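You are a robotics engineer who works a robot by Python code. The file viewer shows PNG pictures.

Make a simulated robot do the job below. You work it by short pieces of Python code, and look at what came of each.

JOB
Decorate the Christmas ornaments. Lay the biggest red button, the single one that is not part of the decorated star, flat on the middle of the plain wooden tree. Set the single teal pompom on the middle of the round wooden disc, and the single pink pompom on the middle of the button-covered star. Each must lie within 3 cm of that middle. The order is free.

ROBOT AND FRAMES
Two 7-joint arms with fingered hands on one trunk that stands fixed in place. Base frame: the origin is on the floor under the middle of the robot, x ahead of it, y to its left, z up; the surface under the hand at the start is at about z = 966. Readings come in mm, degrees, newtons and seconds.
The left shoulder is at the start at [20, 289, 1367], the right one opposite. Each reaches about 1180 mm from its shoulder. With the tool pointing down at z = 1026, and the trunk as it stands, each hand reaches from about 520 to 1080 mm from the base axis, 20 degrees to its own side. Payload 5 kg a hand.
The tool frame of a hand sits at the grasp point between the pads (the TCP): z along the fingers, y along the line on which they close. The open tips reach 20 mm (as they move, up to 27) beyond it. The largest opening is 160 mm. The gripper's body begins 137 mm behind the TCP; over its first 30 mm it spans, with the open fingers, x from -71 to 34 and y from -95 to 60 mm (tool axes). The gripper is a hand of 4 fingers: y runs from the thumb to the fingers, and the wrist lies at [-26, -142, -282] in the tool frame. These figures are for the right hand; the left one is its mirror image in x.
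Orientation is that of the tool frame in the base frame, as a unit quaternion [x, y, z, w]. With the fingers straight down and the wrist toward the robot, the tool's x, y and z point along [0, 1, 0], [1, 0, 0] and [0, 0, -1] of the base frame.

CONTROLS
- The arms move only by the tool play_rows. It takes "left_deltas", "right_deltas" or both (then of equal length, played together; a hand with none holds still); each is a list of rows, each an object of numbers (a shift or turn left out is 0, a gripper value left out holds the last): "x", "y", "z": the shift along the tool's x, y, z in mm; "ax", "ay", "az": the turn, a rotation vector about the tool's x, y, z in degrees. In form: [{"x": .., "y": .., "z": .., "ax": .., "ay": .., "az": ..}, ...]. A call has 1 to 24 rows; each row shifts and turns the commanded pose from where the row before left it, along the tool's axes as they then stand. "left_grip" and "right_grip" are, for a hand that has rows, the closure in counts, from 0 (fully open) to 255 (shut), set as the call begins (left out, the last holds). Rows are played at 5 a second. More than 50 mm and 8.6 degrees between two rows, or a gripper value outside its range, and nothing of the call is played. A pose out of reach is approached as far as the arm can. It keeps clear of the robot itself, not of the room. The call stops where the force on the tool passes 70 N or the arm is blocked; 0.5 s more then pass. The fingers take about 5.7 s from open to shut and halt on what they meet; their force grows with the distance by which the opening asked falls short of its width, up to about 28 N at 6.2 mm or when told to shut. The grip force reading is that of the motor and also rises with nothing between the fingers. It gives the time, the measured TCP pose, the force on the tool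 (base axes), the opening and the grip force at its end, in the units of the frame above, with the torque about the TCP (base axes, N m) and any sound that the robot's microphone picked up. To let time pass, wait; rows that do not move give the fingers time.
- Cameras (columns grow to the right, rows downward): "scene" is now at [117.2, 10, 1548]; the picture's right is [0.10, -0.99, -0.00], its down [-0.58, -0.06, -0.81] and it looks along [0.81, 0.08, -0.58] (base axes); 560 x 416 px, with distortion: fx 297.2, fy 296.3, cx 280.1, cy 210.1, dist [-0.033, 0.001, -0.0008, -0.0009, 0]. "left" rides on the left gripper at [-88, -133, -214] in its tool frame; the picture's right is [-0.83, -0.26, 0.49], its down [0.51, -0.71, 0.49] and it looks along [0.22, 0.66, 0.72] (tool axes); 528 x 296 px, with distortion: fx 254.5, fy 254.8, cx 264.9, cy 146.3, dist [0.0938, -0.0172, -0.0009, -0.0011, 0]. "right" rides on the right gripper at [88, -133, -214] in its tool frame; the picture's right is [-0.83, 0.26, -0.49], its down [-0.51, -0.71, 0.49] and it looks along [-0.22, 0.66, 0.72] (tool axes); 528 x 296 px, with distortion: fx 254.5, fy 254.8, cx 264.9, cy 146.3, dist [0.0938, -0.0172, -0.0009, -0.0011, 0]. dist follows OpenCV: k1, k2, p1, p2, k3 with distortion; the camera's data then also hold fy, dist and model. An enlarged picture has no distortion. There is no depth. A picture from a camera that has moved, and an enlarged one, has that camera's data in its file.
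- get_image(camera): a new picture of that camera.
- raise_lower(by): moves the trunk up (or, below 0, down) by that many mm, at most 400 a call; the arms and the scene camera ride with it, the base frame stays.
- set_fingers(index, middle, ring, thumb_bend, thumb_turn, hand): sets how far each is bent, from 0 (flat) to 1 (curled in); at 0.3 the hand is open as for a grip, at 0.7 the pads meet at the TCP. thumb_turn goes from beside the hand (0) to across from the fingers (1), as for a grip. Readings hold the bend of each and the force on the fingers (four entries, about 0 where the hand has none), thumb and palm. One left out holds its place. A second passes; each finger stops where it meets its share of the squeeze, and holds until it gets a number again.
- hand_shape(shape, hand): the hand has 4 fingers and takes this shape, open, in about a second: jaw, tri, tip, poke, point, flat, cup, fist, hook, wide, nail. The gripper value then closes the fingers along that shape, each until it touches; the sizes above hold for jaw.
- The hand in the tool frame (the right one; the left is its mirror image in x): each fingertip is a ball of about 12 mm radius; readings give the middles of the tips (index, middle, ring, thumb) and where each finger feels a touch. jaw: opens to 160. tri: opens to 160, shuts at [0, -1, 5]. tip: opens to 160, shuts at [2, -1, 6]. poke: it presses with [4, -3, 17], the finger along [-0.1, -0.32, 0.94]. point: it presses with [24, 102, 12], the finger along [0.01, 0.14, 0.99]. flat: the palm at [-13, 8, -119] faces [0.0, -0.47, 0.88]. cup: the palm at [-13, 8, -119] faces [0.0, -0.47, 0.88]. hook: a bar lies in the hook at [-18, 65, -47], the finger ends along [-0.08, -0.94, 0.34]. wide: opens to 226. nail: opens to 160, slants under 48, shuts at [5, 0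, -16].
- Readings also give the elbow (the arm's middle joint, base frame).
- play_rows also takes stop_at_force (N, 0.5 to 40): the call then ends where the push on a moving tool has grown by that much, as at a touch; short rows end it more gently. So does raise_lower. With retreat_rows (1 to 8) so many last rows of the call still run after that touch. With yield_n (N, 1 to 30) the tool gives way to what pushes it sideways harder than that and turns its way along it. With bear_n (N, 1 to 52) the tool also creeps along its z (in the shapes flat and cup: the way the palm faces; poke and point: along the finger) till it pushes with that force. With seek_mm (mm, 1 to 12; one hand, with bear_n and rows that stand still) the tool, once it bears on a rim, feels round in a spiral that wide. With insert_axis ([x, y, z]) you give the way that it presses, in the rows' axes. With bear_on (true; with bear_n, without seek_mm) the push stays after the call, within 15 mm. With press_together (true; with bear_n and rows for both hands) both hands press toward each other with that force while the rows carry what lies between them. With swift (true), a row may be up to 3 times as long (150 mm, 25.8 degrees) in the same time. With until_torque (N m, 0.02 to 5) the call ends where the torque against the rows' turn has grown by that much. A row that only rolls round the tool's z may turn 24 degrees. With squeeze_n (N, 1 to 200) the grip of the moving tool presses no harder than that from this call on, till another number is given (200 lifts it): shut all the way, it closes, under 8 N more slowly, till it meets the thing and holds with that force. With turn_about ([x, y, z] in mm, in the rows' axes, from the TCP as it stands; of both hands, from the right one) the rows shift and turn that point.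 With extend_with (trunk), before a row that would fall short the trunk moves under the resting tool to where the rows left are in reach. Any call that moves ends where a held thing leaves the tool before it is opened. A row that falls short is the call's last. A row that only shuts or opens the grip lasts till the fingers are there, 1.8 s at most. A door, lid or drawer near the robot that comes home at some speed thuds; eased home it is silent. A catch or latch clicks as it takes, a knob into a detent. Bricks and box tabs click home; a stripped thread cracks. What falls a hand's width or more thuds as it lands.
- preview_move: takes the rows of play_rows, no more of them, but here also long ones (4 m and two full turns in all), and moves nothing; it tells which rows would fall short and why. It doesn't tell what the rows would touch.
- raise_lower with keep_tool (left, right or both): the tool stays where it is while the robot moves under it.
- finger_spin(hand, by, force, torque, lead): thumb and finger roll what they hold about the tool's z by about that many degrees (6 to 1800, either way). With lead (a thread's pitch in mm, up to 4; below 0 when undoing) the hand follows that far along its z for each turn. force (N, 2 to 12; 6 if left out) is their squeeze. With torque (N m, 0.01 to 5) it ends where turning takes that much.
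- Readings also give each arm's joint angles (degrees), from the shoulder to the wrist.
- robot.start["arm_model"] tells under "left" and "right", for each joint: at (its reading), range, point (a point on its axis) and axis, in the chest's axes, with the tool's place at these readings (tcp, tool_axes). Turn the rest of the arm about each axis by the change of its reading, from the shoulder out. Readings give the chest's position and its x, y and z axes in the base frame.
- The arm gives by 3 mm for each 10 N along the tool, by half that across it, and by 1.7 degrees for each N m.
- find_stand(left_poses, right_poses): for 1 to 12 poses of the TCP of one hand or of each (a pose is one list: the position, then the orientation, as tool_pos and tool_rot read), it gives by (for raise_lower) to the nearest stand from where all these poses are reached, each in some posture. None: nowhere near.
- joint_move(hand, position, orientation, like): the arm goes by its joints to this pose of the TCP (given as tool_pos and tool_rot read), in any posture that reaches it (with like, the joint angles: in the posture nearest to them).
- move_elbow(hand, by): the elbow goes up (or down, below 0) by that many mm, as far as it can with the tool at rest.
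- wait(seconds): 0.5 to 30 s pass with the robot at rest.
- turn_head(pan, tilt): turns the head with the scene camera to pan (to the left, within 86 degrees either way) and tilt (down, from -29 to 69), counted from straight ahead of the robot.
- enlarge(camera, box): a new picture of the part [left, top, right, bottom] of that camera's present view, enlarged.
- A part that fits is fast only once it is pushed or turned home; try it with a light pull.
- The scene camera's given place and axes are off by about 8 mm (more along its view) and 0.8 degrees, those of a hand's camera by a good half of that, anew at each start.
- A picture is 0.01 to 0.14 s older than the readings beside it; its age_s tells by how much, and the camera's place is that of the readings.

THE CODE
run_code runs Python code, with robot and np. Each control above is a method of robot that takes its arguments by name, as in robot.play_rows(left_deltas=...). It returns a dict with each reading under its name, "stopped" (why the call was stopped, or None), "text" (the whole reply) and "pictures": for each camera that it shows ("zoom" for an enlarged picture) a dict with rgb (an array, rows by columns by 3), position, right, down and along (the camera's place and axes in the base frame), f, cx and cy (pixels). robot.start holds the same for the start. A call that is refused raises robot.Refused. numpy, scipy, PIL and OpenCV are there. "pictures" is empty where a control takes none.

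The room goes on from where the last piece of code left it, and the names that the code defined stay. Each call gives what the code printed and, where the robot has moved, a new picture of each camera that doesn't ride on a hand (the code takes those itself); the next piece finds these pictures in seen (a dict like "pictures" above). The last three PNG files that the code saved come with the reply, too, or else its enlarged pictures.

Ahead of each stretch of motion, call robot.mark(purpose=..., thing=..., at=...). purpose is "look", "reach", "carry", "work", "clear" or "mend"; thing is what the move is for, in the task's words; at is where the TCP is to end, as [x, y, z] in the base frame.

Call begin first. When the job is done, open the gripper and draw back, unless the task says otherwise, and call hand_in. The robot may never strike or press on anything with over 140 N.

Request:
begin()

```text
The code runs in /workdir/runs/start0.
time_s: 0.0
left_tool_pos: [630.0, 328.6, 1258.4]
left_tool_rot: [0.707, 0.707, -0.001, -0.001]
left_ft_force: [0.1, -1.1, 0.8]
left_wrist_torque: [0.0, 0.0, -0.02]
left_finger_gap: 159.7
left_finger_force: 0.1
left_shape: jaw
left_bend: [0.3, 0.3, 0.3, 0.3, 0.97]
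left_finger forces: [0.0, 0.1, 0.1, 0.0, 0.1, 0.1]
left_fingertips: [[-10.5, 90.3, 5.3], [19.2, 91.8, 6.3], [47.8, 93.3, -0.2], [0.0, -92.7, 3.4]]
left_joint angles: [167.9, 7.0, -4.5, 119.4, -5.9, -10.9, -2.5]
left_elbow: [147.7, 343.9, 1796.1]
right_tool_pos: [765.5, -321.3, 1160.8]
right_tool_rot: [0.707, 0.707, -0.001, 0.0]
right_ft_force: [0.7, 0.5, 1.0]
right_wrist_torque: [-0.02, 0.0, 0.01]
right_finger_gap: 159.8
right_finger_force: 0.1
right_shape: jaw
right_bend: [0.3, 0.3, 0.3, 0.3, 0.97]
right_finger forces: [0.0, 0.1, 0.1, 0.0, 0.1, 0.0]
right_fingertips: [[10.9, 90.5, 5.3], [-19.2, 92.1, 6.0], [-47.3, 92.6, 0.0], [0.2, -93.5, 3.1]]
right_joint angles: [146.0, 6.3, -1.9, 101.1, -2.0, -7.5, -4.6]
right_elbow: [296.1, -335.6, 1715.9]
trunk travel left (down, up): [-369.0, 321.0]
chest position: [9.2, 0.0, 1366.3]
chest axes: [[1.0, -0.0002, -0.0071], [0.0002, 1.0, -0.0001], [0.0071, 0.0001, 1.0]]
head pan, tilt: [5.9, 35.2]
at 0 s; pictures: scene
```

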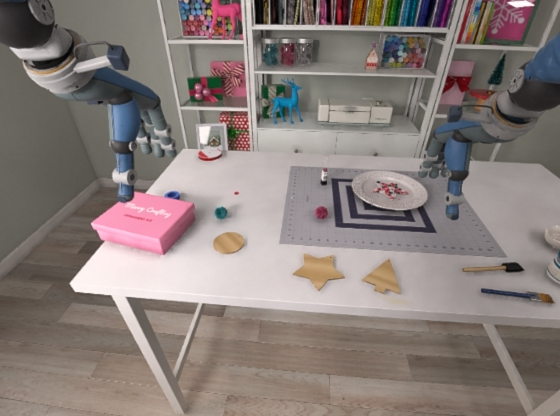

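```python
print(robot.start.keys())
p=robot.start['pictures']['scene']
print({k:v for k,v in p.items() if k!='rgb'})
from PIL import Image
def sv(r,name,key='zoom'):
    Image.fromarray(r['pictures'][key]['rgb']).save(name)
z1=robot.enlarge(camera='scene',box=[160,150,320,270]); sv(z1,'z1.png')
z2=robot.enlarge(camera='scene',box=[280,220,420,320]); sv(z2,'z2.png')
z3=robot.enlarge(camera='scene',box=[290,150,440,240]); sv(z3,'z3.png')
print({k:(v if k!='rgb' else v.shape) for k,v in z1['pictures']['zoom'].items()})
print(robot.start['arm_model'])
```

```text
dict_keys(['stopped', 'text', 'time_s', 'left_tool_pos', 'left_tool_rot', 'left_ft_force', 'left_wrist_torque', 'left_finger_gap', 'left_finger_force', 'left_shape', 'left_bend', 'left_finger forces', 'left_fingertips', 'left_joint angles', 'left_elbow', 'right_tool_pos', 'right_tool_rot', 'right_ft_force', 'right_wrist_torque', 'right_finger_gap', 'right_finger_force', 'right_shape', 'right_bend', 'right_finger forces', 'right_fingertips', 'right_joint angles', 'right_elbow', 'trunk travel left (down, up)', 'chest position', 'chest axes', 'head pan, tilt', 'pictures', 'arm_model'])
{'position': array([ 117.2,   10. , 1548. ]), 'right': array([ 1.021e-01, -9.948e-01, -7.000e-04]), 'down': array([-0.5796, -0.0589, -0.8128]), 'along': array([ 0.8085,  0.0833, -0.5826]), 'f': 297.2, 'cx': 280.1, 'cy': 210.1, 'fy': 296.3, 'dist': array([-0.033 ,  0.001 , -0.0008, -0.0009,  0.    ]), 'model': 'radial', 'age_s': 0.017}
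{'position': array([ 117.2,   10. , 1548. ]), 'right': array([ 1.021e-01, -9.948e-01, -7.000e-04]), 'down': array([-0.5796, -0.0589, -0.8128]), 'along': array([ 0.8085,  0.0833, -0.5826]), 'f': 1015.5, 'cx': 418.0, 'cy': 206.9, 'age_s': 0.017, 'rgb': (414, 560, 3)}
{'left': {'at': [167.94, 7.04, -4.51, 119.41, -5.93, -10.88, -2.45], 'range': [[-66.0, 170.0], [-23.0, 147.0], [-147.0, 147.0], [2.0, 144.0], [-164.0, 164.0], [-115.0, 115.0], [-172.0, 172.0]], 'point': [[10.3, 208.1, 1.0], [10.3, 289.0, 1.0], [37.2, 305.4, 131.4], [133.8, 346.4, 428.4], [255.5, 352.5, 366.8], [466.1, 354.7, 181.3], [499.8, 354.7, 137.8]], 'axis': [[0.0, -1.0, -0.0001], [-0.9794, 0.0, 0.2021], [-0.2006, -0.1225, -0.972], [-0.1017, 0.9894, -0.1037], [-0.7503, -0.0079, 0.6611], [0.0337, -0.9991, 0.0263], [-0.6121, 0.0002, 0.7908]], 'slides': [False, False, False, False, False, False, False], 'tcp': [612.2, 328.3, -98.8], 'tool_axes': [[0.0001, 1.0, -0.0001], [0.9999, -0.0001, 0.013], [0.013, -0.0001, -0.9999]]}, 'right': {'at': [146.04, 6.32, -1.86, 101.06, -2.04, -7.53, -4.56], 'range': [[-66.0, 170.0], [-23.0, 147.0], [-147.0, 147.0], [2.0, 144.0], [-164.0, 164.0], [-115.0, 115.0], [-172.0, 172.0]], 'point': [[10.3, -208.3, 1.0], [10.3, -289.2, 1.0], [84.0, -303.9, 112.1], [284.8, -339.6, 352.2], [402.8, -344.9, 283.7], [602.1, -347.8, 86.1], [635.8, -347.8, 42.6]], 'axis': [[0.0, -1.0, -0.0001], [0.8334, 0.0, -0.5527], [0.5493, -0.1102, 0.8283], [0.0878, 0.9934, 0.0739], [0.7102, -0.0104, -0.7039], [-0.0629, -0.9968, -0.0488], [0.6122, 0.0, -0.7907]], 'slides': [False, False, False, False, False, False, False], 'tcp': [748.2, -321.4, -194.0], 'tool_axes': [[0.0001, 1.0, 0.0001], [0.9999, -0.0001, 0.013], [0.013, 0.0001, -0.9999]]}}
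at 0 s; pictures: z1.png, z2.png, z3.png
```

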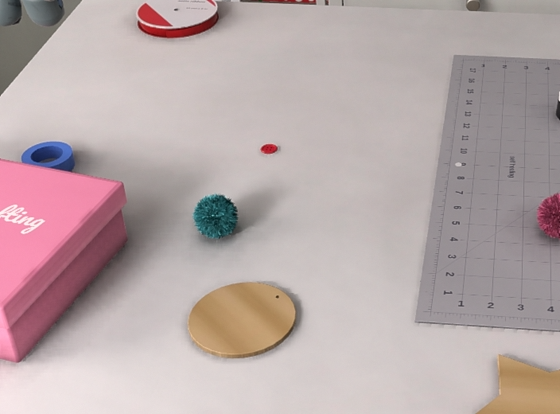

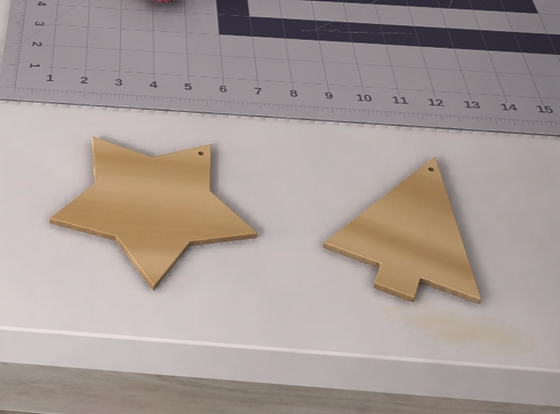

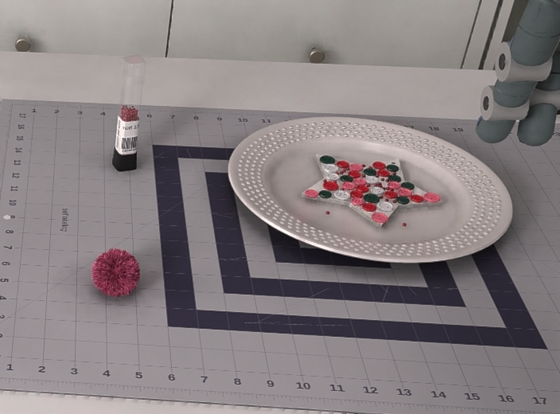

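```python
import cv2
def ray(p,u,v):
    if 'dist' in p:
        K=np.array([[p['f'],0,p['cx']],[0,p.get('fy',p['f']),p['cy']],[0,0,1]])
        xy=cv2.undistortPoints(np.array([[[u,v]]],float),K,np.array(p['dist'],float))[0,0]
    else:
        xy=np.array([(u-p['cx'])/p['f'],(v-p['cy'])/p.get('fy',p['f'])])
    d=np.array(p['along'])+xy[0]*np.array(p['right'])+xy[1]*np.array(p['down'])
    return np.array(p['position'],float),d/np.linalg.norm(d)
def onz(p,u,v,z):
    o,d=ray(p,u,v); return o+d*(z-o[2])/d[2]
def proj(p,X):
    d=np.array(X,float)-p['position']
    c=np.array([d@p['right'],d@p['down'],d@p['along']])
    K=np.array([[p['f'],0,p['cx']],[0,p.get('fy',p['f']),p['cy']],[0,0,1]])
    uv,_=cv2.projectPoints(c.reshape(1,3),np.zeros(3),np.zeros(3),K,np.array(p.get('dist',np.zeros(5)),float))
    return uv.ravel()
np.set_printoptions(precision=1,suppress=True)
S=robot.start['pictures']['scene']
for n,(u,v,z) in dict(button=(236.5,193,968),teal=(221,213,982),disc=(229,243,970),tree=(382,277,970),pink=(321,212,984),star=(390,190,980)).items():
    print(n,onz(S,u,v,z))
zb=robot.enlarge(camera='scene',box=[206,178,266,228]); sv(zb,'z1.png')
zs=robot.enlarge(camera='scene',box=[345,160,435,220]); sv(zs,'z2.png')
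zr=robot.enlarge(camera='scene',box=[420,150,560,320]); sv(zr,'z3.png')
```

```text
button [1012.8  262.   968. ]
teal [867.3 279.1 982. ]
disc [741.2 223.  970. ]
tree [ 653.2 -196.   970. ]
pink [902.7 -41.9 984. ]
star [1071.1 -294.3  980. ]
at 0 s; pictures: z1.png, z2.png, z3.png
```

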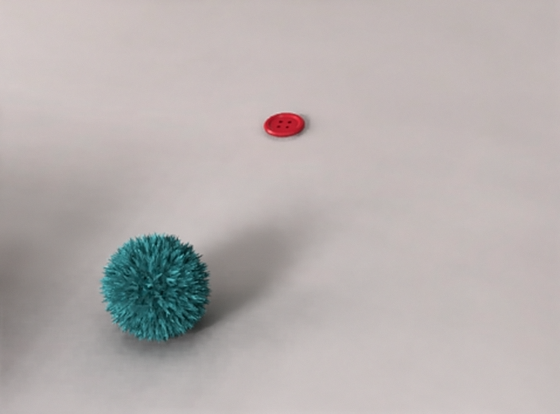

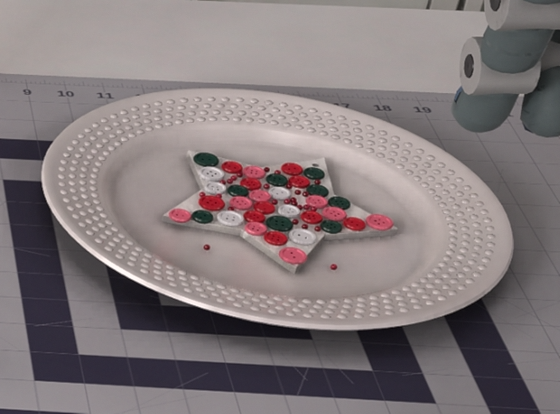

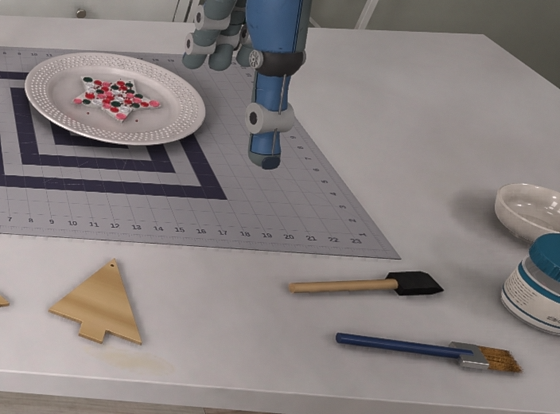

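```python
L0=robot.get_image(camera='left')['pictures']['left']
R0=robot.get_image(camera='right')['pictures']['right']
def up(p,name,s=2):
    im=Image.fromarray(p['rgb']); im.resize((im.width*s,im.height*s),Image.LANCZOS).save(name)
up(L0,'l.png');up(R0,'r.png')
for p in (L0,R0): print({k:v for k,v in p.items() if k!='rgb'})
```

```text
{'position': array([ 496.5,  239.6, 1472.2]), 'right': array([-0.3, -0.8, -0.5]), 'down': array([-0.7,  0.5, -0.5]), 'along': array([ 0.7,  0.2, -0.7]), 'f': 254.5, 'cx': 264.9, 'cy': 146.3, 'fy': 254.8, 'dist': array([ 0.1, -0. , -0. , -0. ,  0. ]), 'model': 'radial', 'age_s': 0.049}
{'position': array([ 632.2, -233. , 1375.7]), 'right': array([ 0.3, -0.8,  0.5]), 'down': array([-0.7, -0.5, -0.5]), 'along': array([ 0.7, -0.2, -0.7]), 'f': 254.5, 'cx': 264.9, 'cy': 146.3, 'fy': 254.8, 'dist': array([ 0.1, -0. , -0. , -0. ,  0. ]), 'model': 'radial', 'age_s': 0.037}
at 0 s; pictures: l.png, r.png
```

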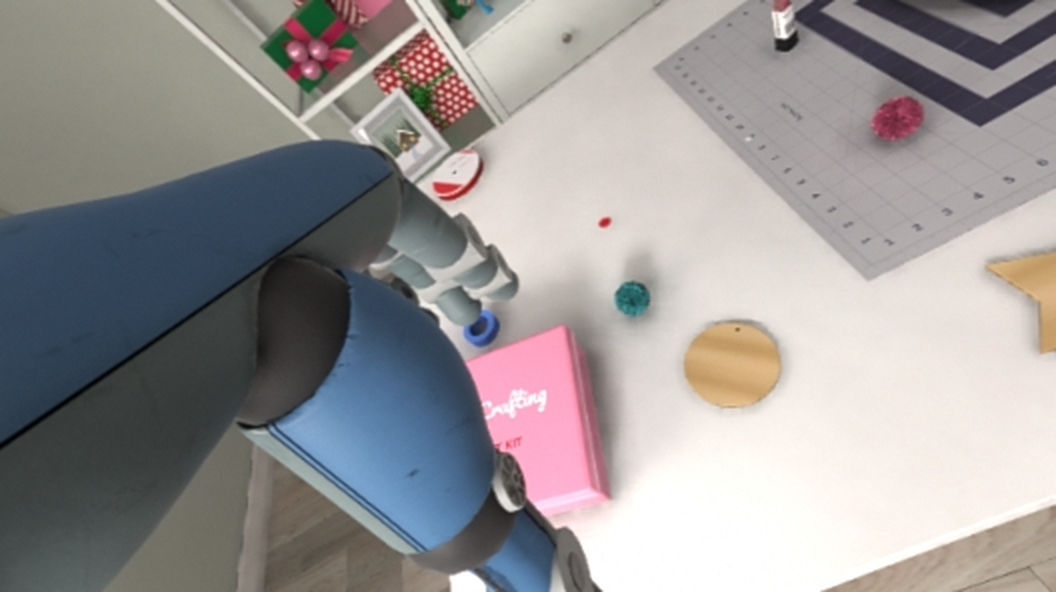

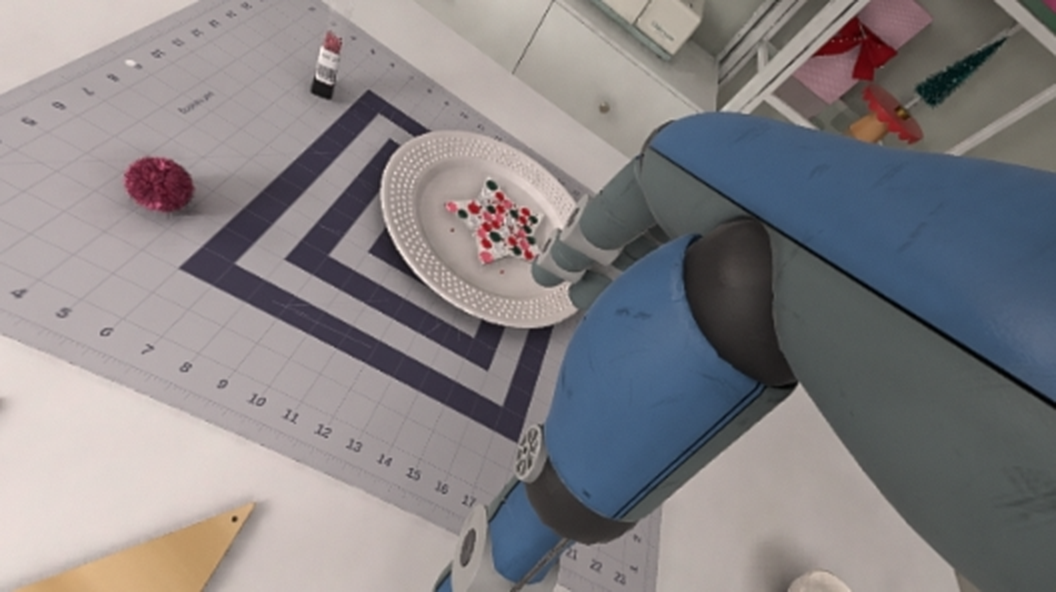

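```python
np.set_printoptions(precision=2,suppress=True)
def zoom_at(cam,p,X,half=24):
    u,v=proj(p,X)
    H,W=p['rgb'].shape[:2]
    hw=half*W/H
    l=int(round(np.clip(u-hw,0,W-2*hw)));t=int(round(np.clip(v-half,0,H-2*half)))
    return robot.enlarge(camera=cam,box=[l,t,min(W,int(l+2*hw)),min(H,int(t+2*half))])['pictures']['zoom']
def blob(z,X,kind):
    hsv=cv2.cvtColor(z['rgb'],cv2.COLOR_RGB2HSV).astype(int)
    h,s,v=hsv[...,0],hsv[...,1],hsv[...,2]
    m={'red':((h<10)|(h>165))&(s>110),'pink':((h<6)|(h>155))&(s>90),'teal':(h>75)&(h<105)&(s>80),'wood':(h>9)&(h<25)&(s>65)}[kind].astype(np.uint8)
    m=cv2.morphologyEx(m,cv2.MORPH_CLOSE,np.ones((5,5),np.uint8))
    cs,_=cv2.findContours(m,cv2.RETR_EXTERNAL,cv2.CHAIN_APPROX_NONE)
    u0=proj(z,X)
    cs=[c for c in cs if cv2.contourArea(c)>30]
    c=min(cs,key=lambda c:-cv2.pointPolygonTest(c,(float(u0[0]),float(u0[1])),True))
    M=cv2.moments(c)
    return np.array([M['m10']/M['m00'],M['m01']/M['m00']]),c[:,0,:]
def tri(rs):
    A=np.zeros((3,3));b=np.zeros(3)
    for o,d in rs:
        P=np.eye(3)-np.outer(d,d);A+=P;b+=P@o
    X=np.linalg.solve(A,b)
    return X,[np.linalg.norm(np.cross(X-o,d)) for o,d in rs]
guess=dict(button=([1012.8,262,968],'red'),teal=([867,279,982],'teal'),disc=([741,223,970],'wood'),pink=([903,-42,984],'pink'))
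obs={}
tiles=[]
for n,(X,k) in guess.items():
    rs=[]
    for cam,p in (('scene',S),('left',L0),('right',R0)):
        if cam=='right' and n!='pink': continue
        z=zoom_at(cam,p,X,half=34 if cam=='scene' else 32)
        c,ct=blob(z,X,k)
        rs.append(ray(z,*c)); obs[n,cam]=(z,c,ct)
        o,d=rs[-1]
        ds=np.array([ray(z,*q)[1] for q in ct]); m=ds.mean(0); m/=np.linalg.norm(m)
        ang=np.arccos(ds@m)
        P=np.array([onz(z,*q,X[2]) for q in ct])
        print(n,cam,onz(z,*c,X[2]),'sphere dia',2*np.mean(ang)*np.linalg.norm(X-o),'extent',np.ptp(P,axis=0))
        im=z['rgb'].copy(); cv2.polylines(im,[ct],True,(0,255,0),1); tiles.append(cv2.resize(im,(400,int(400*im.shape[0]/im.shape[1]))))
    print(n,'TRI',tri(rs))
Hh=max(t.shape[0] for t in tiles)
tiles=[np.pad(t,((0,Hh-t.shape[0]),(0,0),(0,0))) for t in tiles]
Image.fromarray(np.vstack([np.hstack(tiles[i:i+3]) for i in (0,3,6)])).save('t.png')
```

```text
button scene [1012.19  262.21  968.  ] sphere dia 13.282543529938858 extent [19.4  17.54  0.  ]
button left [991.52 256.03 968.  ] sphere dia 14.900770476062277 extent [17.92 17.07  0.  ]
button TRI (array([970.42, 253.08, 992.57]), [np.float64(3.0812728647260634), np.float64(3.0812728647260537)])
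teal scene [868.23 279.9  982.  ] sphere dia 39.90137387610748 extent [67.51 45.59  0.  ]
teal left [849.27 272.06 982.  ] sphere dia 40.01352020486688 extent [49.56 40.82  0.  ]
teal TRI (array([ 832.29,  268.88, 1007.66]), [np.float64(1.949899817199342), np.float64(1.949899817199187)])
disc scene [741.28 224.24 970.  ] sphere dia 75.58902238860301 extent [95.31 91.53  0.  ]
disc left [728.41 219.49 970.  ] sphere dia 85.76650232179055 extent [90.47 89.4   0.  ]
disc TRI (array([721.5 , 218.94, 987.15]), [np.float64(1.522872276932403), np.float64(1.5228722769323992)])
pink scene [898.87 -42.98 984.  ] sphere dia 41.15833589932498 extent [71.69 41.45  0.  ]
pink left [879.38 -45.29 984.  ] sphere dia 41.00554238982857 extent [52.37 47.76  0.  ]
pink right [883.5  -44.27 984.  ] sphere dia 41.496464231112306 extent [49.35 46.68  0.  ]
pink TRI (array([880.02, -44.  , 990.69]), [np.float64(5.974561856268523), np.float64(4.710497591859555), np.float64(3.14610042091135)])
at 0 s; pictures: t.png
```

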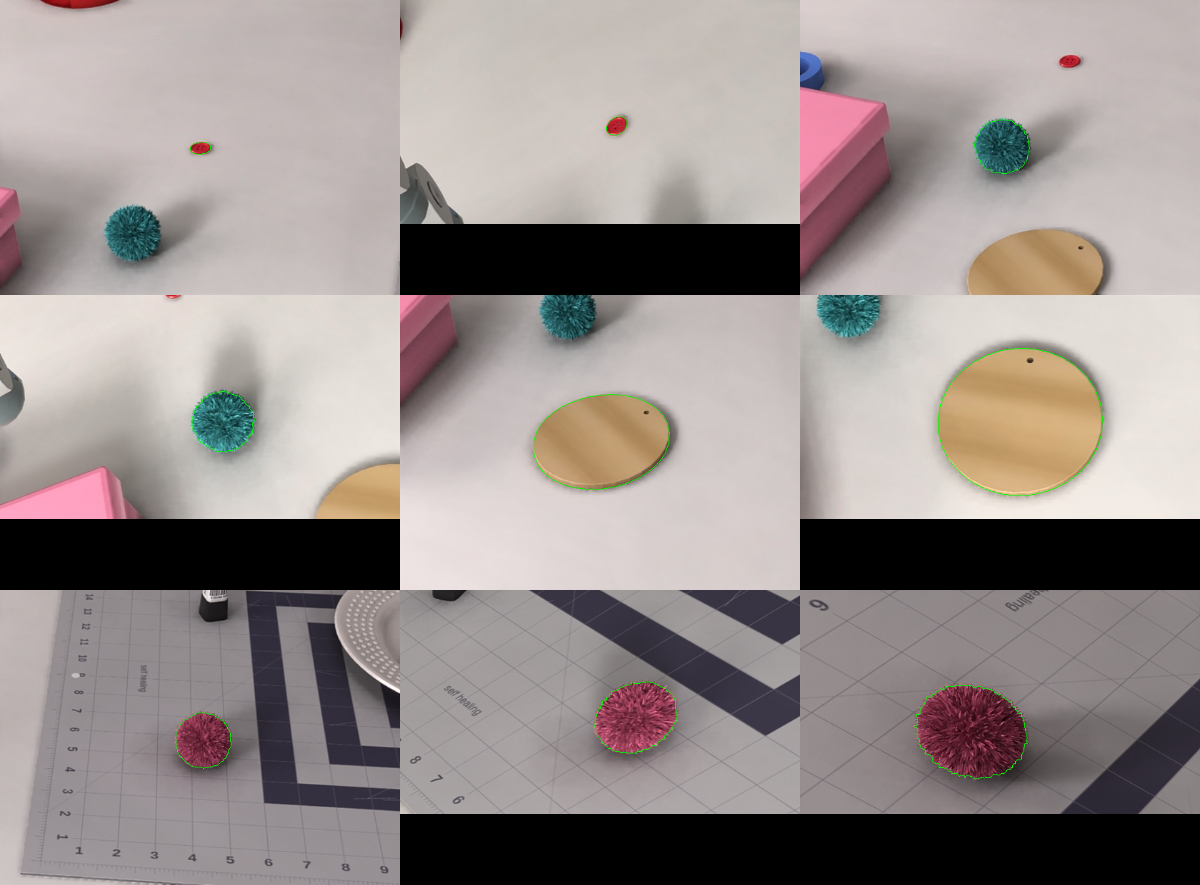

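```python
def tilesof(cam,boxes):
    return [robot.enlarge(camera=cam,box=b)['pictures']['zoom'] for b in boxes]
def ortho(ps,z,xr=(540,1260),yr=(-520,620),s=1.0):
    xs=np.arange(xr[1],xr[0],-1/s); ys=np.arange(yr[1],yr[0],-1/s)
    Xg,Yg=np.meshgrid(xs,ys,indexing='ij')
    out=np.zeros(Xg.shape+(3,),np.uint8)
    for p in ps:
        D=np.stack([Xg,Yg,np.full_like(Xg,z)],-1)-p['position']
        c=D@p['along']; u=p['f']*(D@p['right'])/c+p['cx']; v=p.get('fy',p['f'])*(D@p['down'])/c+p['cy']
        H,W=p['rgb'].shape[:2]
        ok=(c>0)&(u>=-.5)&(u<=W-.5)&(v>=-.5)&(v<=H-.5)
        im=cv2.remap(p['rgb'],u.astype(np.float32),v.astype(np.float32),cv2.INTER_LINEAR,borderMode=cv2.BORDER_REPLICATE)
        out[ok]=im[ok]
    return out
TS=tilesof('scene',[[l,t,l+135,t+100] for l in (70,200,330) for t in (130,225)])
TL=tilesof('left',[[l,t,l+178,t+100] for l in (175,350) for t in (0,98,196)])
TR=tilesof('right',[[l,t,l+178,t+100] for l in (0,175) for t in (0,98,196)])
for n,T in (('s',TS),('l',TL),('r',TR)):
    Image.fromarray(ortho(T,968)).save(f'o{n}.png')
```

```text
at 0 s; pictures: os.png, ol.png, or.png
```

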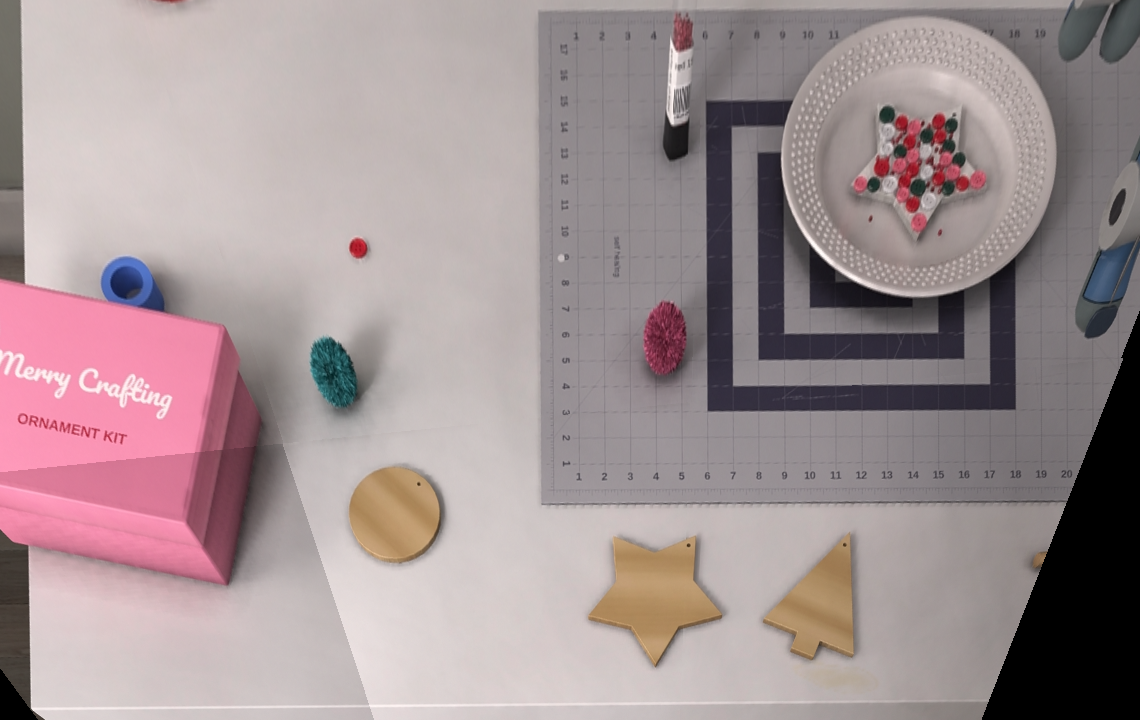

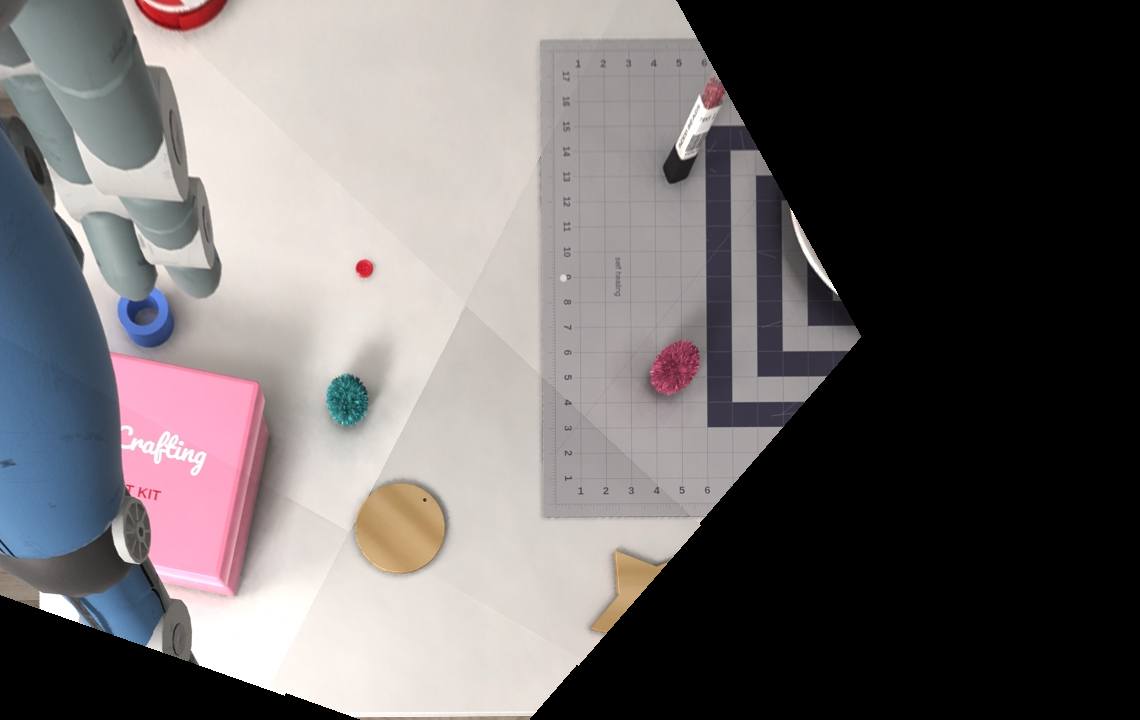

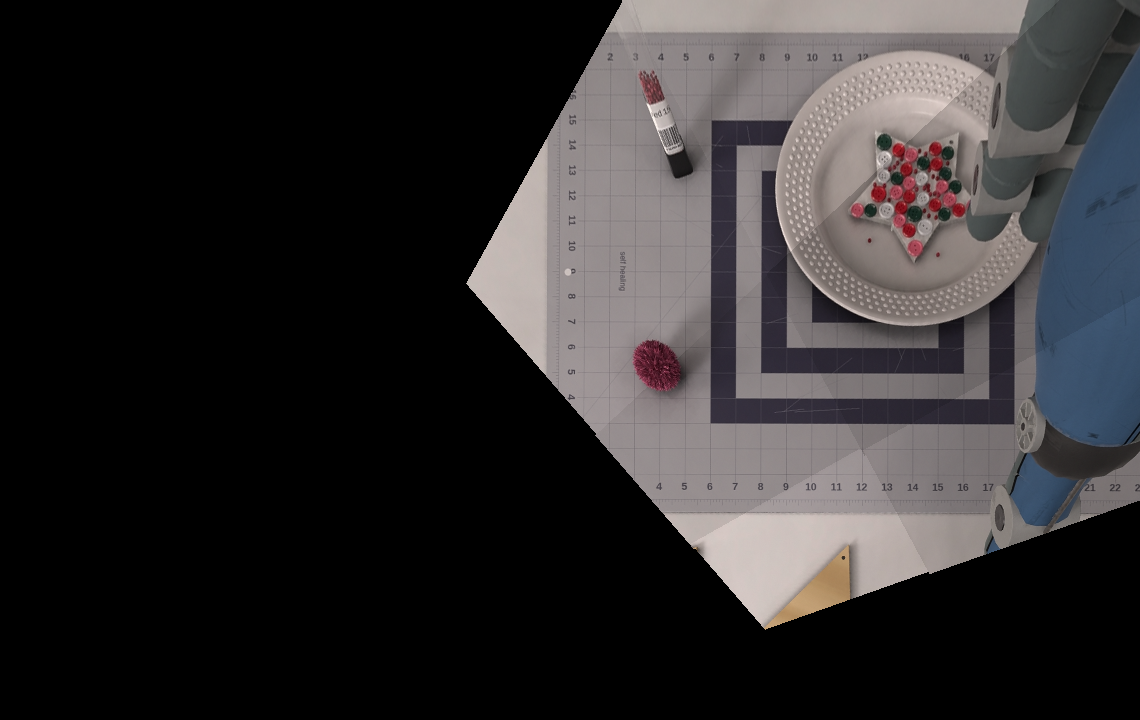

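```python
from scipy.spatial.transform import Rotation as Rot, Slerp
from scipy.optimize import least_squares
cams={'s':S,'l':L0,'r':R0}
def oray(c,col,row):
    o=np.array(cams[c]['position'],float); d=np.array([1260-row,620-col,968.])-o; return d/np.linalg.norm(d)
F={'m1':(dict(s=(539,11),l=(541,40)),2),'m2':(dict(s=(542,503),l=(544,517)),2),
'dot':(dict(s=(561,258),l=(563,278),r=(568,272)),2),
'q1':(dict(s=(706,101),l=(706,126),r=(712,121)),2),'q2':(dict(s=(708,411),l=(708,427),r=(711,423)),2),'q3':(dict(s=(1015,409),r=(1014,423)),2),
'treehole':(dict(s=(845,545),r=(843,558)),5),'dischole':(dict(s=(418.5,484),l=(424.5,500)),5),
'sp1':(dict(s=(919,222),r=(916,248)),None),'sp2':(dict(s=(861,184),r=(857,210)),None),'sg':(dict(s=(887,114),r=(884,142)),None),
'bead1':(dict(s=(871,218),r=(869.5,241)),None),'bead2':(dict(s=(940,232),r=(938,255)),None),
'boxtop':(dict(s=(224,323),l=(260,381)),None)}
FO={n:({c:oray(c,*q) for c,q in v.items()},h) for n,(v,h) in F.items()}
for n,h in (('button',2),('teal',None),('pink',None),('disc',3)):
    FO[n]=({cam[0]:ray(obs[n,cam][0],*obs[n,cam][1])[1] for cam in ('scene','left','right') if (n,cam) in obs},h)
names=list(FO)
def res(x):
    r=[]
    cp={c:x[6*i:6*i+6] for i,c in enumerate('slr')}; zt=x[18]
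    for c,k in (('s',1),('l',.55),('r',.55)):
        r+=list(cp[c][:3]/(6*k))+list(cp[c][3:]/(0.55*k))
    r.append((zt-966)/3)
    P={n:x[19+3*i:22+3*i] for i,n in enumerate(names)}
    for n in names:
        v,h=FO[n]
        for c,d in v.items():
            d2=Rot.from_rotvec(cp[c][3:],degrees=True).apply(d)
            r+=list(np.cross(P[n]-cams[c]['position']-cp[c][:3],d2)/0.6)
        if h is not None: r.append((P[n][2]-zt-h)/0.8)
    r.append((np.linalg.norm(P['q1']-P['q2'])-304.8)/2); r.append((np.linalg.norm(P['q3']-P['q2'])-304.8)/2)
    return np.array(r)
x0=np.r_[np.zeros(18),966,np.concatenate([S['position']+FO[n][0]['s']*(970-1548)/FO[n][0]['s'][2] for n in names])]
sol=least_squares(res,x0); x=sol.x
print(sol.cost, x[:18].reshape(3,6),x[18])
PT={n:x[19+3*i:22+3*i] for i,n in enumerate(names)}
for n in names: print(n,PT[n])
CP={c:x[6*i:6*i+6] for i,c in enumerate('slr')}
def ocorr(c,col,row,z):
    d=Rot.from_rotvec(CP[c][3:],degrees=True).apply(oray(c,col,row)); o=cams[c]['position']+CP[c][:3]
    return o+d*(z-o[2])/d[2]
tree=np.array([ocorr('s',*q,971) for q in [(850,533),(853,653),(820,640),(813,657),(791,648),(797,631),(763,618)]])
M=cv2.moments(tree[:,:2].astype(np.float32)); print('tree centroid',M['m10']/M['m00'],M['m01']/M['m00'],'axis mid',(tree[0]+(tree[3]+tree[4])/2)/2); print(tree)
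zs_=np.mean([PT[k][2] for k in ('sp1','sp2','sg')])-2
st=np.array([ocorr('s',*q,zs_) for q in [(879,104),(961,107),(988,182),(917,238),(851,185)]]); print(st,st.mean(0))
print('box',ocorr('s',228,584,966),ocorr('s',262,425,966))
```

```text
4.63695345227437 [[-0.93  0.61 -3.45 -0.06  0.27 -0.24]
 [ 0.91  0.67  1.62  0.04 -0.23 -0.16]
 [-0.63 -0.85  0.45  0.   -0.13  0.31]] 965.1516855666097
m1 [1230.75   75.83  966.91]
m2 [747.33  74.97 967.1 ]
dot [988.84  54.9  966.92]
q1 [1141.58  -89.27  967.35]
q2 [837.35 -90.06 967.28]
q3 [ 839.06 -394.38  967.01]
treehole [ 701.91 -223.76  970.31]
dischole [763.05 195.83 970.23]
sp1 [1003.72 -293.06  979.1 ]
sp2 [1037.98 -235.75  981.04]
sg [1105.42 -261.42  980.46]
bead1 [1013.41 -247.97  975.64]
bead2 [1000.45 -315.54  975.13]
boxtop [ 836.01  346.   1031.24]
button [999.02 255.71 967.09]
teal [852.26 272.07 985.06]
pink [881.07 -45.05 987.41]
disc [733.31 219.8  968.26]
tree centroid 642.9442841454554 -199.75377731935697 axis mid [ 654.47 -204.94  971.  ]
[[ 712.99 -228.73  971.  ]
 [ 595.3  -231.42  971.  ]
 [ 608.16 -198.92  971.  ]
 [ 591.5  -191.98  971.  ]
 [ 600.41 -170.32  971.  ]
 [ 617.07 -176.28  971.  ]
 [ 629.93 -142.81  971.  ]]
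[[1119.05 -254.76  978.2 ]
 [1115.98 -334.26  978.2 ]
 [1043.79 -360.35  978.2 ]
 [ 990.05 -291.38  978.2 ]
 [1041.24 -227.45  978.2 ]] [1062.02 -293.64  978.2 ]
box [669.75 386.84 966.  ] [826.55 352.03 966.  ]
at 0 s; pictures: none, as the robot has not moved
```

```python
R0d=Rot.from_matrix(np.array([[0,1,0],[1,0,0],[0,0,-1]]).T)
def ori(yaw=0,lean=0):
    return Rot.from_euler('z',yaw,degrees=True)*Rot.from_euler('y',-lean,degrees=True)*R0d
last=robot.start
def pose(h): return np.array(last[h+'_tool_pos'],float),Rot.from_quat(last[h+'_tool_rot'])
def rows_from(p,R,poses):
    rows=[]
    for q,Q in poses:
        d=R.inv().apply(np.array(q)-p); a=(R.inv()*Q).as_rotvec(degrees=True)
        rows.append(dict(x=float(d[0]),y=float(d[1]),z=float(d[2]),ax=float(a[0]),ay=float(a[1]),az=float(a[2])))
        p,R=np.array(q,float),Q
    return rows
from scipy.special import comb
def curve(h,ctrl,Q,n):
    p,R=pose(h); Q=R if Q is None else Q
    C=np.array([p]+list(ctrl),float); k=len(C)-1
    t=np.linspace(0,1,400); B=sum(comb(k,i)*(t**i*(1-t)**(k-i))[:,None]*C[i] for i in range(k+1))
    s=np.r_[0,np.cumsum(np.linalg.norm(np.diff(B,axis=0),axis=1))]
    w=np.sin(np.pi*(np.arange(n)+.5)/n)**0.8; u=np.cumsum(w)/w.sum(); u[-1]=1
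    sl=Slerp([0,1],Rot.concatenate([R,Q]))
    return [(np.array([np.interp(a*s[-1],s,B[:,j]) for j in range(3)]),sl(min(a,1))) for a in u]
def show(h):
    for k in ('tool_pos','tool_rot','ft_force','finger_gap','finger_force','finger forces','fingertips','joint angles'): print(k,last[h+'_'+k])
    print('t',last['time_s'],'stopped',last['stopped'],'chest',last.get('chest position'))
def play(h,poses,grip=None,**kw):
    global last
    a={h+'_deltas':rows_from(*pose(h),poses)}
    if grip is not None: a[h+'_grip']=grip
    last=robot.play_rows(**a,**kw); show(h); return last
def prev(h,poses):
    print(robot.preview_move(**{h+'_deltas':rows_from(*pose(h),poses)})['text'])
for lean in (8,10,12,14):
    print(lean); prev('right',[([881,-45,1003],ori(12,0)),([1000,-230,1080],ori(5,lean)),([1060,-294,1040],ori(0,lean)),([1060,-294,1016],ori(0,lean))])
prev('left',[([852,272,1001],ori(0,0)),([734,220,1010],ori(0,0)),([998,256,1030],ori(0,0)),([998,256,970],ori(0,0)),([998,256,1030],ori(0,0)),([647,-202,1030],ori(-35,0)),([647,-202,972],ori(-35,0))])
```

```text
8
every row is in reach
right fingertips at the last pose, as now bent (base frame): [[1149.0, -283.0, 1026.0], [1150.0, -313.0, 1025.0], [1150.0, -342.0, 1031.0], [966.0, -294.0, 1002.0]]
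10
every row is in reach
right fingertips at the last pose, as now bent (base frame): [[1148.0, -283.0, 1029.0], [1149.0, -313.0, 1028.0], [1149.0, -342.0, 1034.0], [967.0, -294.0, 999.0]]
12
every row is in reach
right fingertips at the last pose, as now bent (base frame): [[1148.0, -283.0, 1032.0], [1149.0, -313.0, 1031.0], [1149.0, -342.0, 1037.0], [968.0, -294.0, 996.0]]
14
every row is in reach
right fingertips at the last pose, as now bent (base frame): [[1147.0, -283.0, 1035.0], [1149.0, -313.0, 1035.0], [1148.0, -342.0, 1041.0], [968.0, -294.0, 993.0]]
every row is in reach
left fingertips at the last pose, as now bent (base frame): [[714.0, -264.0, 968.0], [732.0, -240.0, 967.0], [750.0, -216.0, 973.0], [570.0, -149.0, 970.0]]
at 0 s; pictures: scene
```

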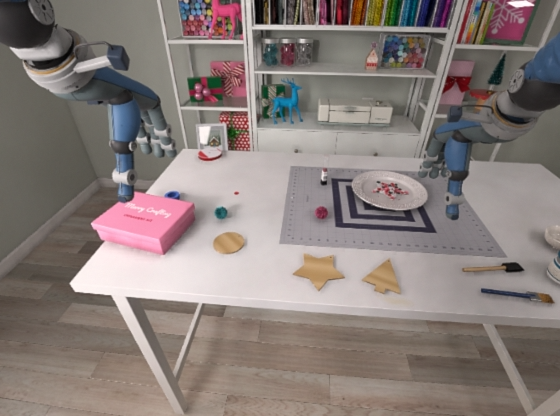

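```python
for lean,xx in ((0,1060),(4,1060),(6,1060),(8,1070),(8,1080),(10,1080),(10,1090)):
    print(lean,xx); prev('right',[([881,-45,1003],ori(12,0)),([1000,-230,1080],ori(5,lean)),([xx,-294,1040],ori(0,lean)),([xx,-294,1016],ori(0,lean))])
```

```text
0 1060
right hand would fall short: row 3, 4 (row 3: the arm is stretched; short by 53.0 mm and 2.0 degrees; no clear posture reaches the last pose from here; it does with the tool turned by [0.0, -30.0, 0.0] degrees about the base axes; with extend_with the robot looks for a place from which the rows are in reach)
right fingertips at the last pose, as now bent (base frame): [[1149.0, -283.0, 1013.0], [1150.0, -313.0, 1012.0], [1151.0, -342.0, 1018.0], [965.0, -294.0, 1015.0]]
4 1060
right hand would fall short: row 3, 4 (row 3: the arm is stretched; short by 22.0 mm and 1.0 degrees; no clear posture reaches the last pose from here; it does with the tool turned by [0.0, -30.0, 0.0] degrees about the base axes; with extend_with the robot looks for a place from which the rows are in reach)
right fingertips at the last pose, as now bent (base frame): [[1149.0, -283.0, 1020.0], [1150.0, -313.0, 1019.0], [1151.0, -342.0, 1025.0], [965.0, -294.0, 1009.0]]
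6 1060
right hand would fall short: row 3, 4 (row 3: the arm is stretched; short by 8.0 mm and 0.0 degrees; no clear posture reaches the last pose from here; it does with the tool turned by [0.0, -30.0, 0.0] degrees about the base axes; with extend_with the robot looks for a place from which the rows are in reach)
right fingertips at the last pose, as now bent (base frame): [[1149.0, -283.0, 1023.0], [1150.0, -313.0, 1022.0], [1150.0, -342.0, 1028.0], [966.0, -294.0, 1005.0]]
8 1070
right hand would fall short: row 3, 4 (row 3: the arm is stretched; short by 10.0 mm and 0.0 degrees; no clear posture reaches the last pose from here; it does with the tool turned by [0.0, -30.0, 0.0] degrees about the base axes; with extend_with the robot looks for a place from which the rows are in reach)
right fingertips at the last pose, as now bent (base frame): [[1159.0, -283.0, 1026.0], [1160.0, -313.0, 1025.0], [1160.0, -342.0, 1031.0], [976.0, -294.0, 1002.0]]
8 1080
right hand would fall short: row 3, 4 (row 3: the arm is stretched; short by 23.0 mm and 1.0 degrees; no clear posture reaches the last pose from here; it does with the tool turned by [0.0, -30.0, 0.0] degrees about the base axes; with extend_with the robot looks for a place from which the rows are in reach)
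right fingertips at the last pose, as now bent (base frame): [[1169.0, -283.0, 1026.0], [1170.0, -313.0, 1025.0], [1170.0, -342.0, 1031.0], [986.0, -294.0, 1002.0]]
10 1080
right hand would fall short: row 3, 4 (row 3: the arm is stretched; short by 12.0 mm and 0.0 degrees; no clear posture reaches the last pose from here; it does with the tool turned by [0.0, -30.0, 0.0] degrees about the base axes; with extend_with the robot looks for a place from which the rows are in reach)
right fingertips at the last pose, as now bent (base frame): [[1168.0, -283.0, 1029.0], [1169.0, -313.0, 1028.0], [1169.0, -342.0, 1034.0], [987.0, -294.0, 999.0]]
10 1090
right hand would fall short: row 3, 4 (row 3: the arm is stretched; short by 24.0 mm and 1.0 degrees; no clear posture reaches the last pose from here; with extend_with the robot looks for a place from which the rows are in reach)
right fingertips at the last pose, as now bent (base frame): [[1178.0, -283.0, 1029.0], [1180.0, -313.0, 1028.0], [1179.0, -342.0, 1034.0], [997.0, -294.0, 999.0]]
at 0 s; pictures: scene
```

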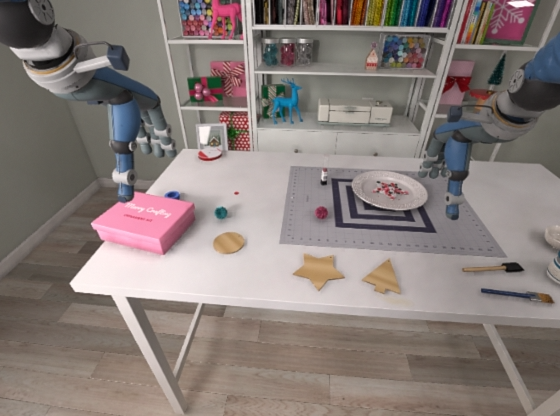

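```python
robot.mark(purpose='reach',thing='teal pompom',at=[852,270,1000])
last=robot.hand_shape(shape='tri',hand='left'); print(last['left_fingertips'])
play('left',curve('left',[[800,280,1200],[852,270,1130],[852,270,1060]],ori(0,0),15),grip=135)
L1=robot.get_image(camera='left')['pictures']['left']; up(L1,'l.png'); L1pose=pose('left'); L1tips=last['left_fingertips']
```

```text
[[-14.6, 91.2, 5.2], [15.7, 91.4, 6.0], [45.2, -11.6, -85.0], [0.0, -92.7, 3.4]]
tool_pos [853.6, 269.6, 1060.6]
tool_rot [0.708, 0.706, 0.001, 0.0]
ft_force [0.2, -0.7, -0.3]
finger_gap 75.7
finger_force 0.0
finger forces [0.0, 0.1, 0.0, 0.1, 0.1, 0.0]
fingertips [[-15.5, 50.1, 5.9], [15.2, 49.4, 5.9], [44.6, -10.9, -87.3], [0.2, -51.9, 5.2]]
joint angles [129.4, 1.1, 0.3, 85.7, -2.6, -6.1, 1.5]
t 5.1 stopped None chest [11.4, -0.6, 1366.0]
at 5 s; pictures: scene, l.png
```

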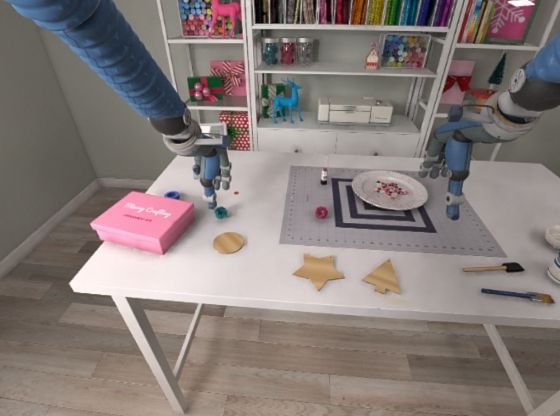

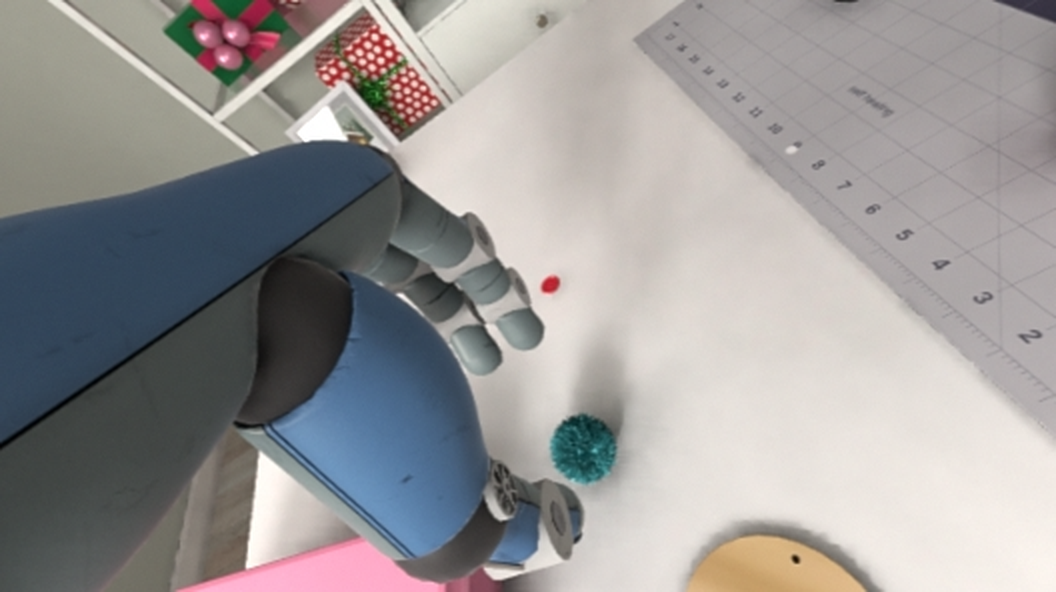

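```python
LO={'button':[(obs['button','left'][0],obs['button','left'][1])],'teal':[(obs['teal','left'][0],obs['teal','left'][1])]}
for n,k in (('teal','teal'),('button','red')):
    z=zoom_at('left',L1,PT[n],half=30); c,ct=blob(z,PT[n],k); LO[n].append((z,c))
    print(n,onz(z,*c,PT[n][2]),tri([ray(a,*b) for a,b in LO[n]]),np.ptp([onz(z,*q,PT[n][2]) for q in ct],axis=0))
    Image.fromarray(z['rgb']).save(n+'.png')
def overlay_tips(z,h,name,s=2,extra=()):
    p,R=pose(h); im=cv2.resize(z['rgb'],None,fx=s,fy=s,interpolation=cv2.INTER_CUBIC)
    for X,rad in [(p+R.apply(t),12) for t in last[h+'_fingertips']]+list(extra):
        d=X-z['position']; d/=np.linalg.norm(d); a=np.cross(d,[0,0,1]); a/=np.linalg.norm(a); b=np.cross(d,a)
        pts=np.array([proj(z,X+rad*(np.cos(t)*a+np.sin(t)*b)) for t in np.linspace(0,2*np.pi,40)])
        cv2.polylines(im,[np.round((pts+.5)*s-.5).astype(np.int32)],True,(0,255,0),1)
    Image.fromarray(im).save(name)
ZT1=robot.enlarge(camera='left',box=[200,140,307,200])['pictures']['zoom']
overlay_tips(ZT1,'left','tips.png')
```

```text
teal [847.82 270.58 985.06] (array([849.8 , 271.99, 981.  ]), [np.float64(0.19962668306331596), np.float64(0.19962668306312056)]) [44.81 42.88  0.  ]
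button [992.48 254.91 967.09] (array([997.15, 256.18, 962.08]), [np.float64(0.13887345703259488), np.float64(0.1388734570326818)]) [18.04 17.37  0.  ]
at 5 s; pictures: teal.png, button.png, tips.png
```

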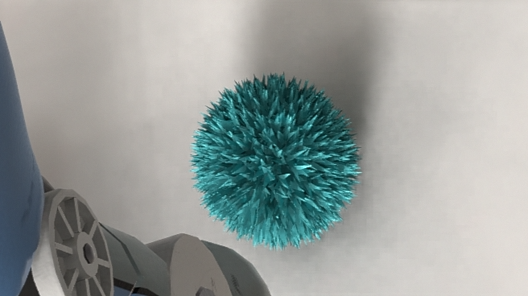

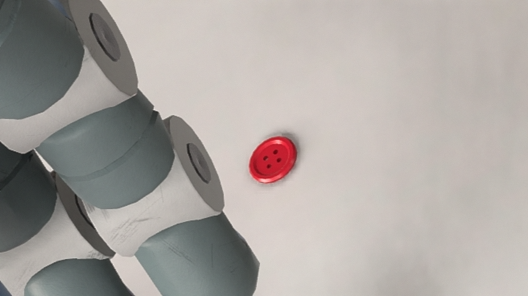

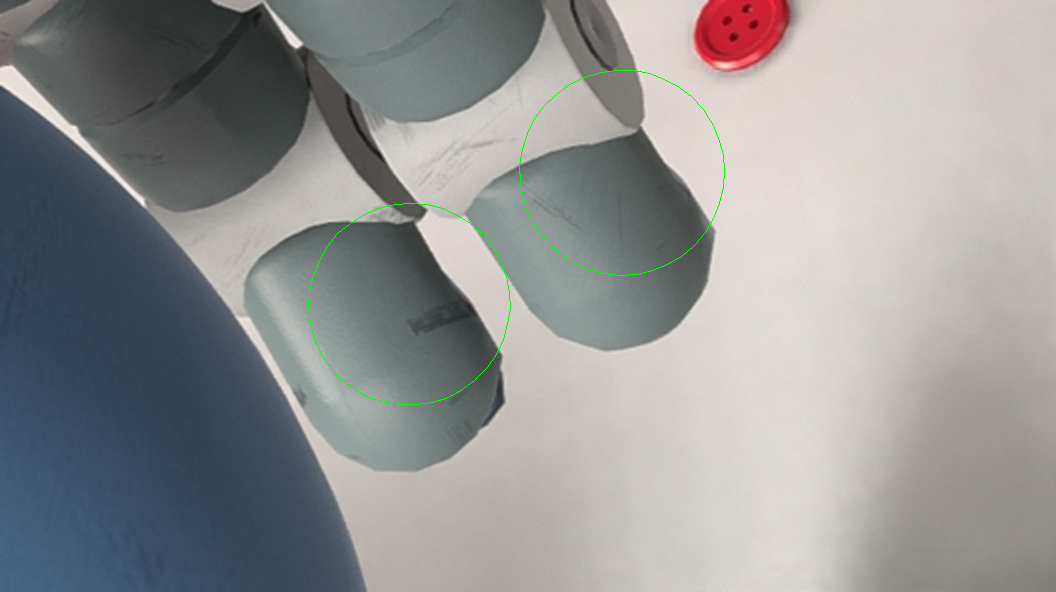

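```python
r=robot.get_image(camera='left'); print(r['text']); print(r.keys())
print(r['pictures']['left']['position'],L1['position'],ZT1['position'],[ZT1[k] for k in ('right','down','along')])
print(last['text'])
```

```text
taken
dict_keys(['stopped', 'text', 'taken', 'pictures'])
[ 718.2  181.3 1273.1] [ 718.2  181.3 1273.1] [ 718.2  181.3 1273.1] [array([-0.26, -0.83, -0.49]), array([-0.71,  0.51, -0.49]), array([ 0.66,  0.22, -0.72])]
time_s: 5.1
left_tool_pos: [853.6, 269.6, 1060.6]
left_tool_rot: [0.708, 0.706, 0.001, 0.0]
left_ft_force: [0.2, -0.7, -0.3]
left_wrist_torque: [-0.05, 0.01, 0.02]
left_finger_gap: 75.7
left_finger_force: 0.0
left_shape: tri
left_bend: [0.51, 0.51, 0.95, 0.51, 1.0]
left_finger forces: [0.0, 0.1, 0.0, 0.1, 0.1, 0.0]
left_fingertips: [[-15.5, 50.1, 5.9], [15.2, 49.4, 5.9], [44.6, -10.9, -87.3], [0.2, -51.9, 5.2]]
left_joint angles: [129.4, 1.1, 0.3, 85.7, -2.6, -6.1, 1.5]
left_elbow: [388.9, 297.1, 1625.7]
right_tool_pos: [765.3, -321.6, 1160.4]
right_tool_rot: [0.707, 0.707, -0.001, 0.0]
right_ft_force: [0.6, -0.7, -0.3]
right_wrist_torque: [0.01, 0.02, 0.02]
right_finger_gap: 159.8
right_finger_force: 0.1
right_shape: jaw
right_bend: [0.3, 0.3, 0.3, 0.3, 0.97]
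right_finger forces: [0.1, 0.0, 0.0, 0.1, 0.0, 0.0]
right_fingertips: [[10.9, 90.5, 5.3], [-19.2, 92.1, 6.0], [-47.3, 92.6, 0.0], [0.2, -93.5, 3.1]]
right_joint angles: [146.3, 6.3, -1.9, 101.4, -2.0, -7.4, -4.6]
right_elbow: [294.2, -339.0, 1719.8]
left joints allow a turn about the tool's z of: [80.0, -30.0]
trunk travel left (down, up): [-369.0, 321.0]
chest position: [11.4, -0.6, 1366.0]
chest axes: [[1.0, 0.0, -0.0087], [0.0, 1.0, 0.0004], [0.0087, -0.0004, 1.0]]
head pan, tilt: [5.9, 35.2]
at 5 s; pictures: none, as the robot has not moved
```

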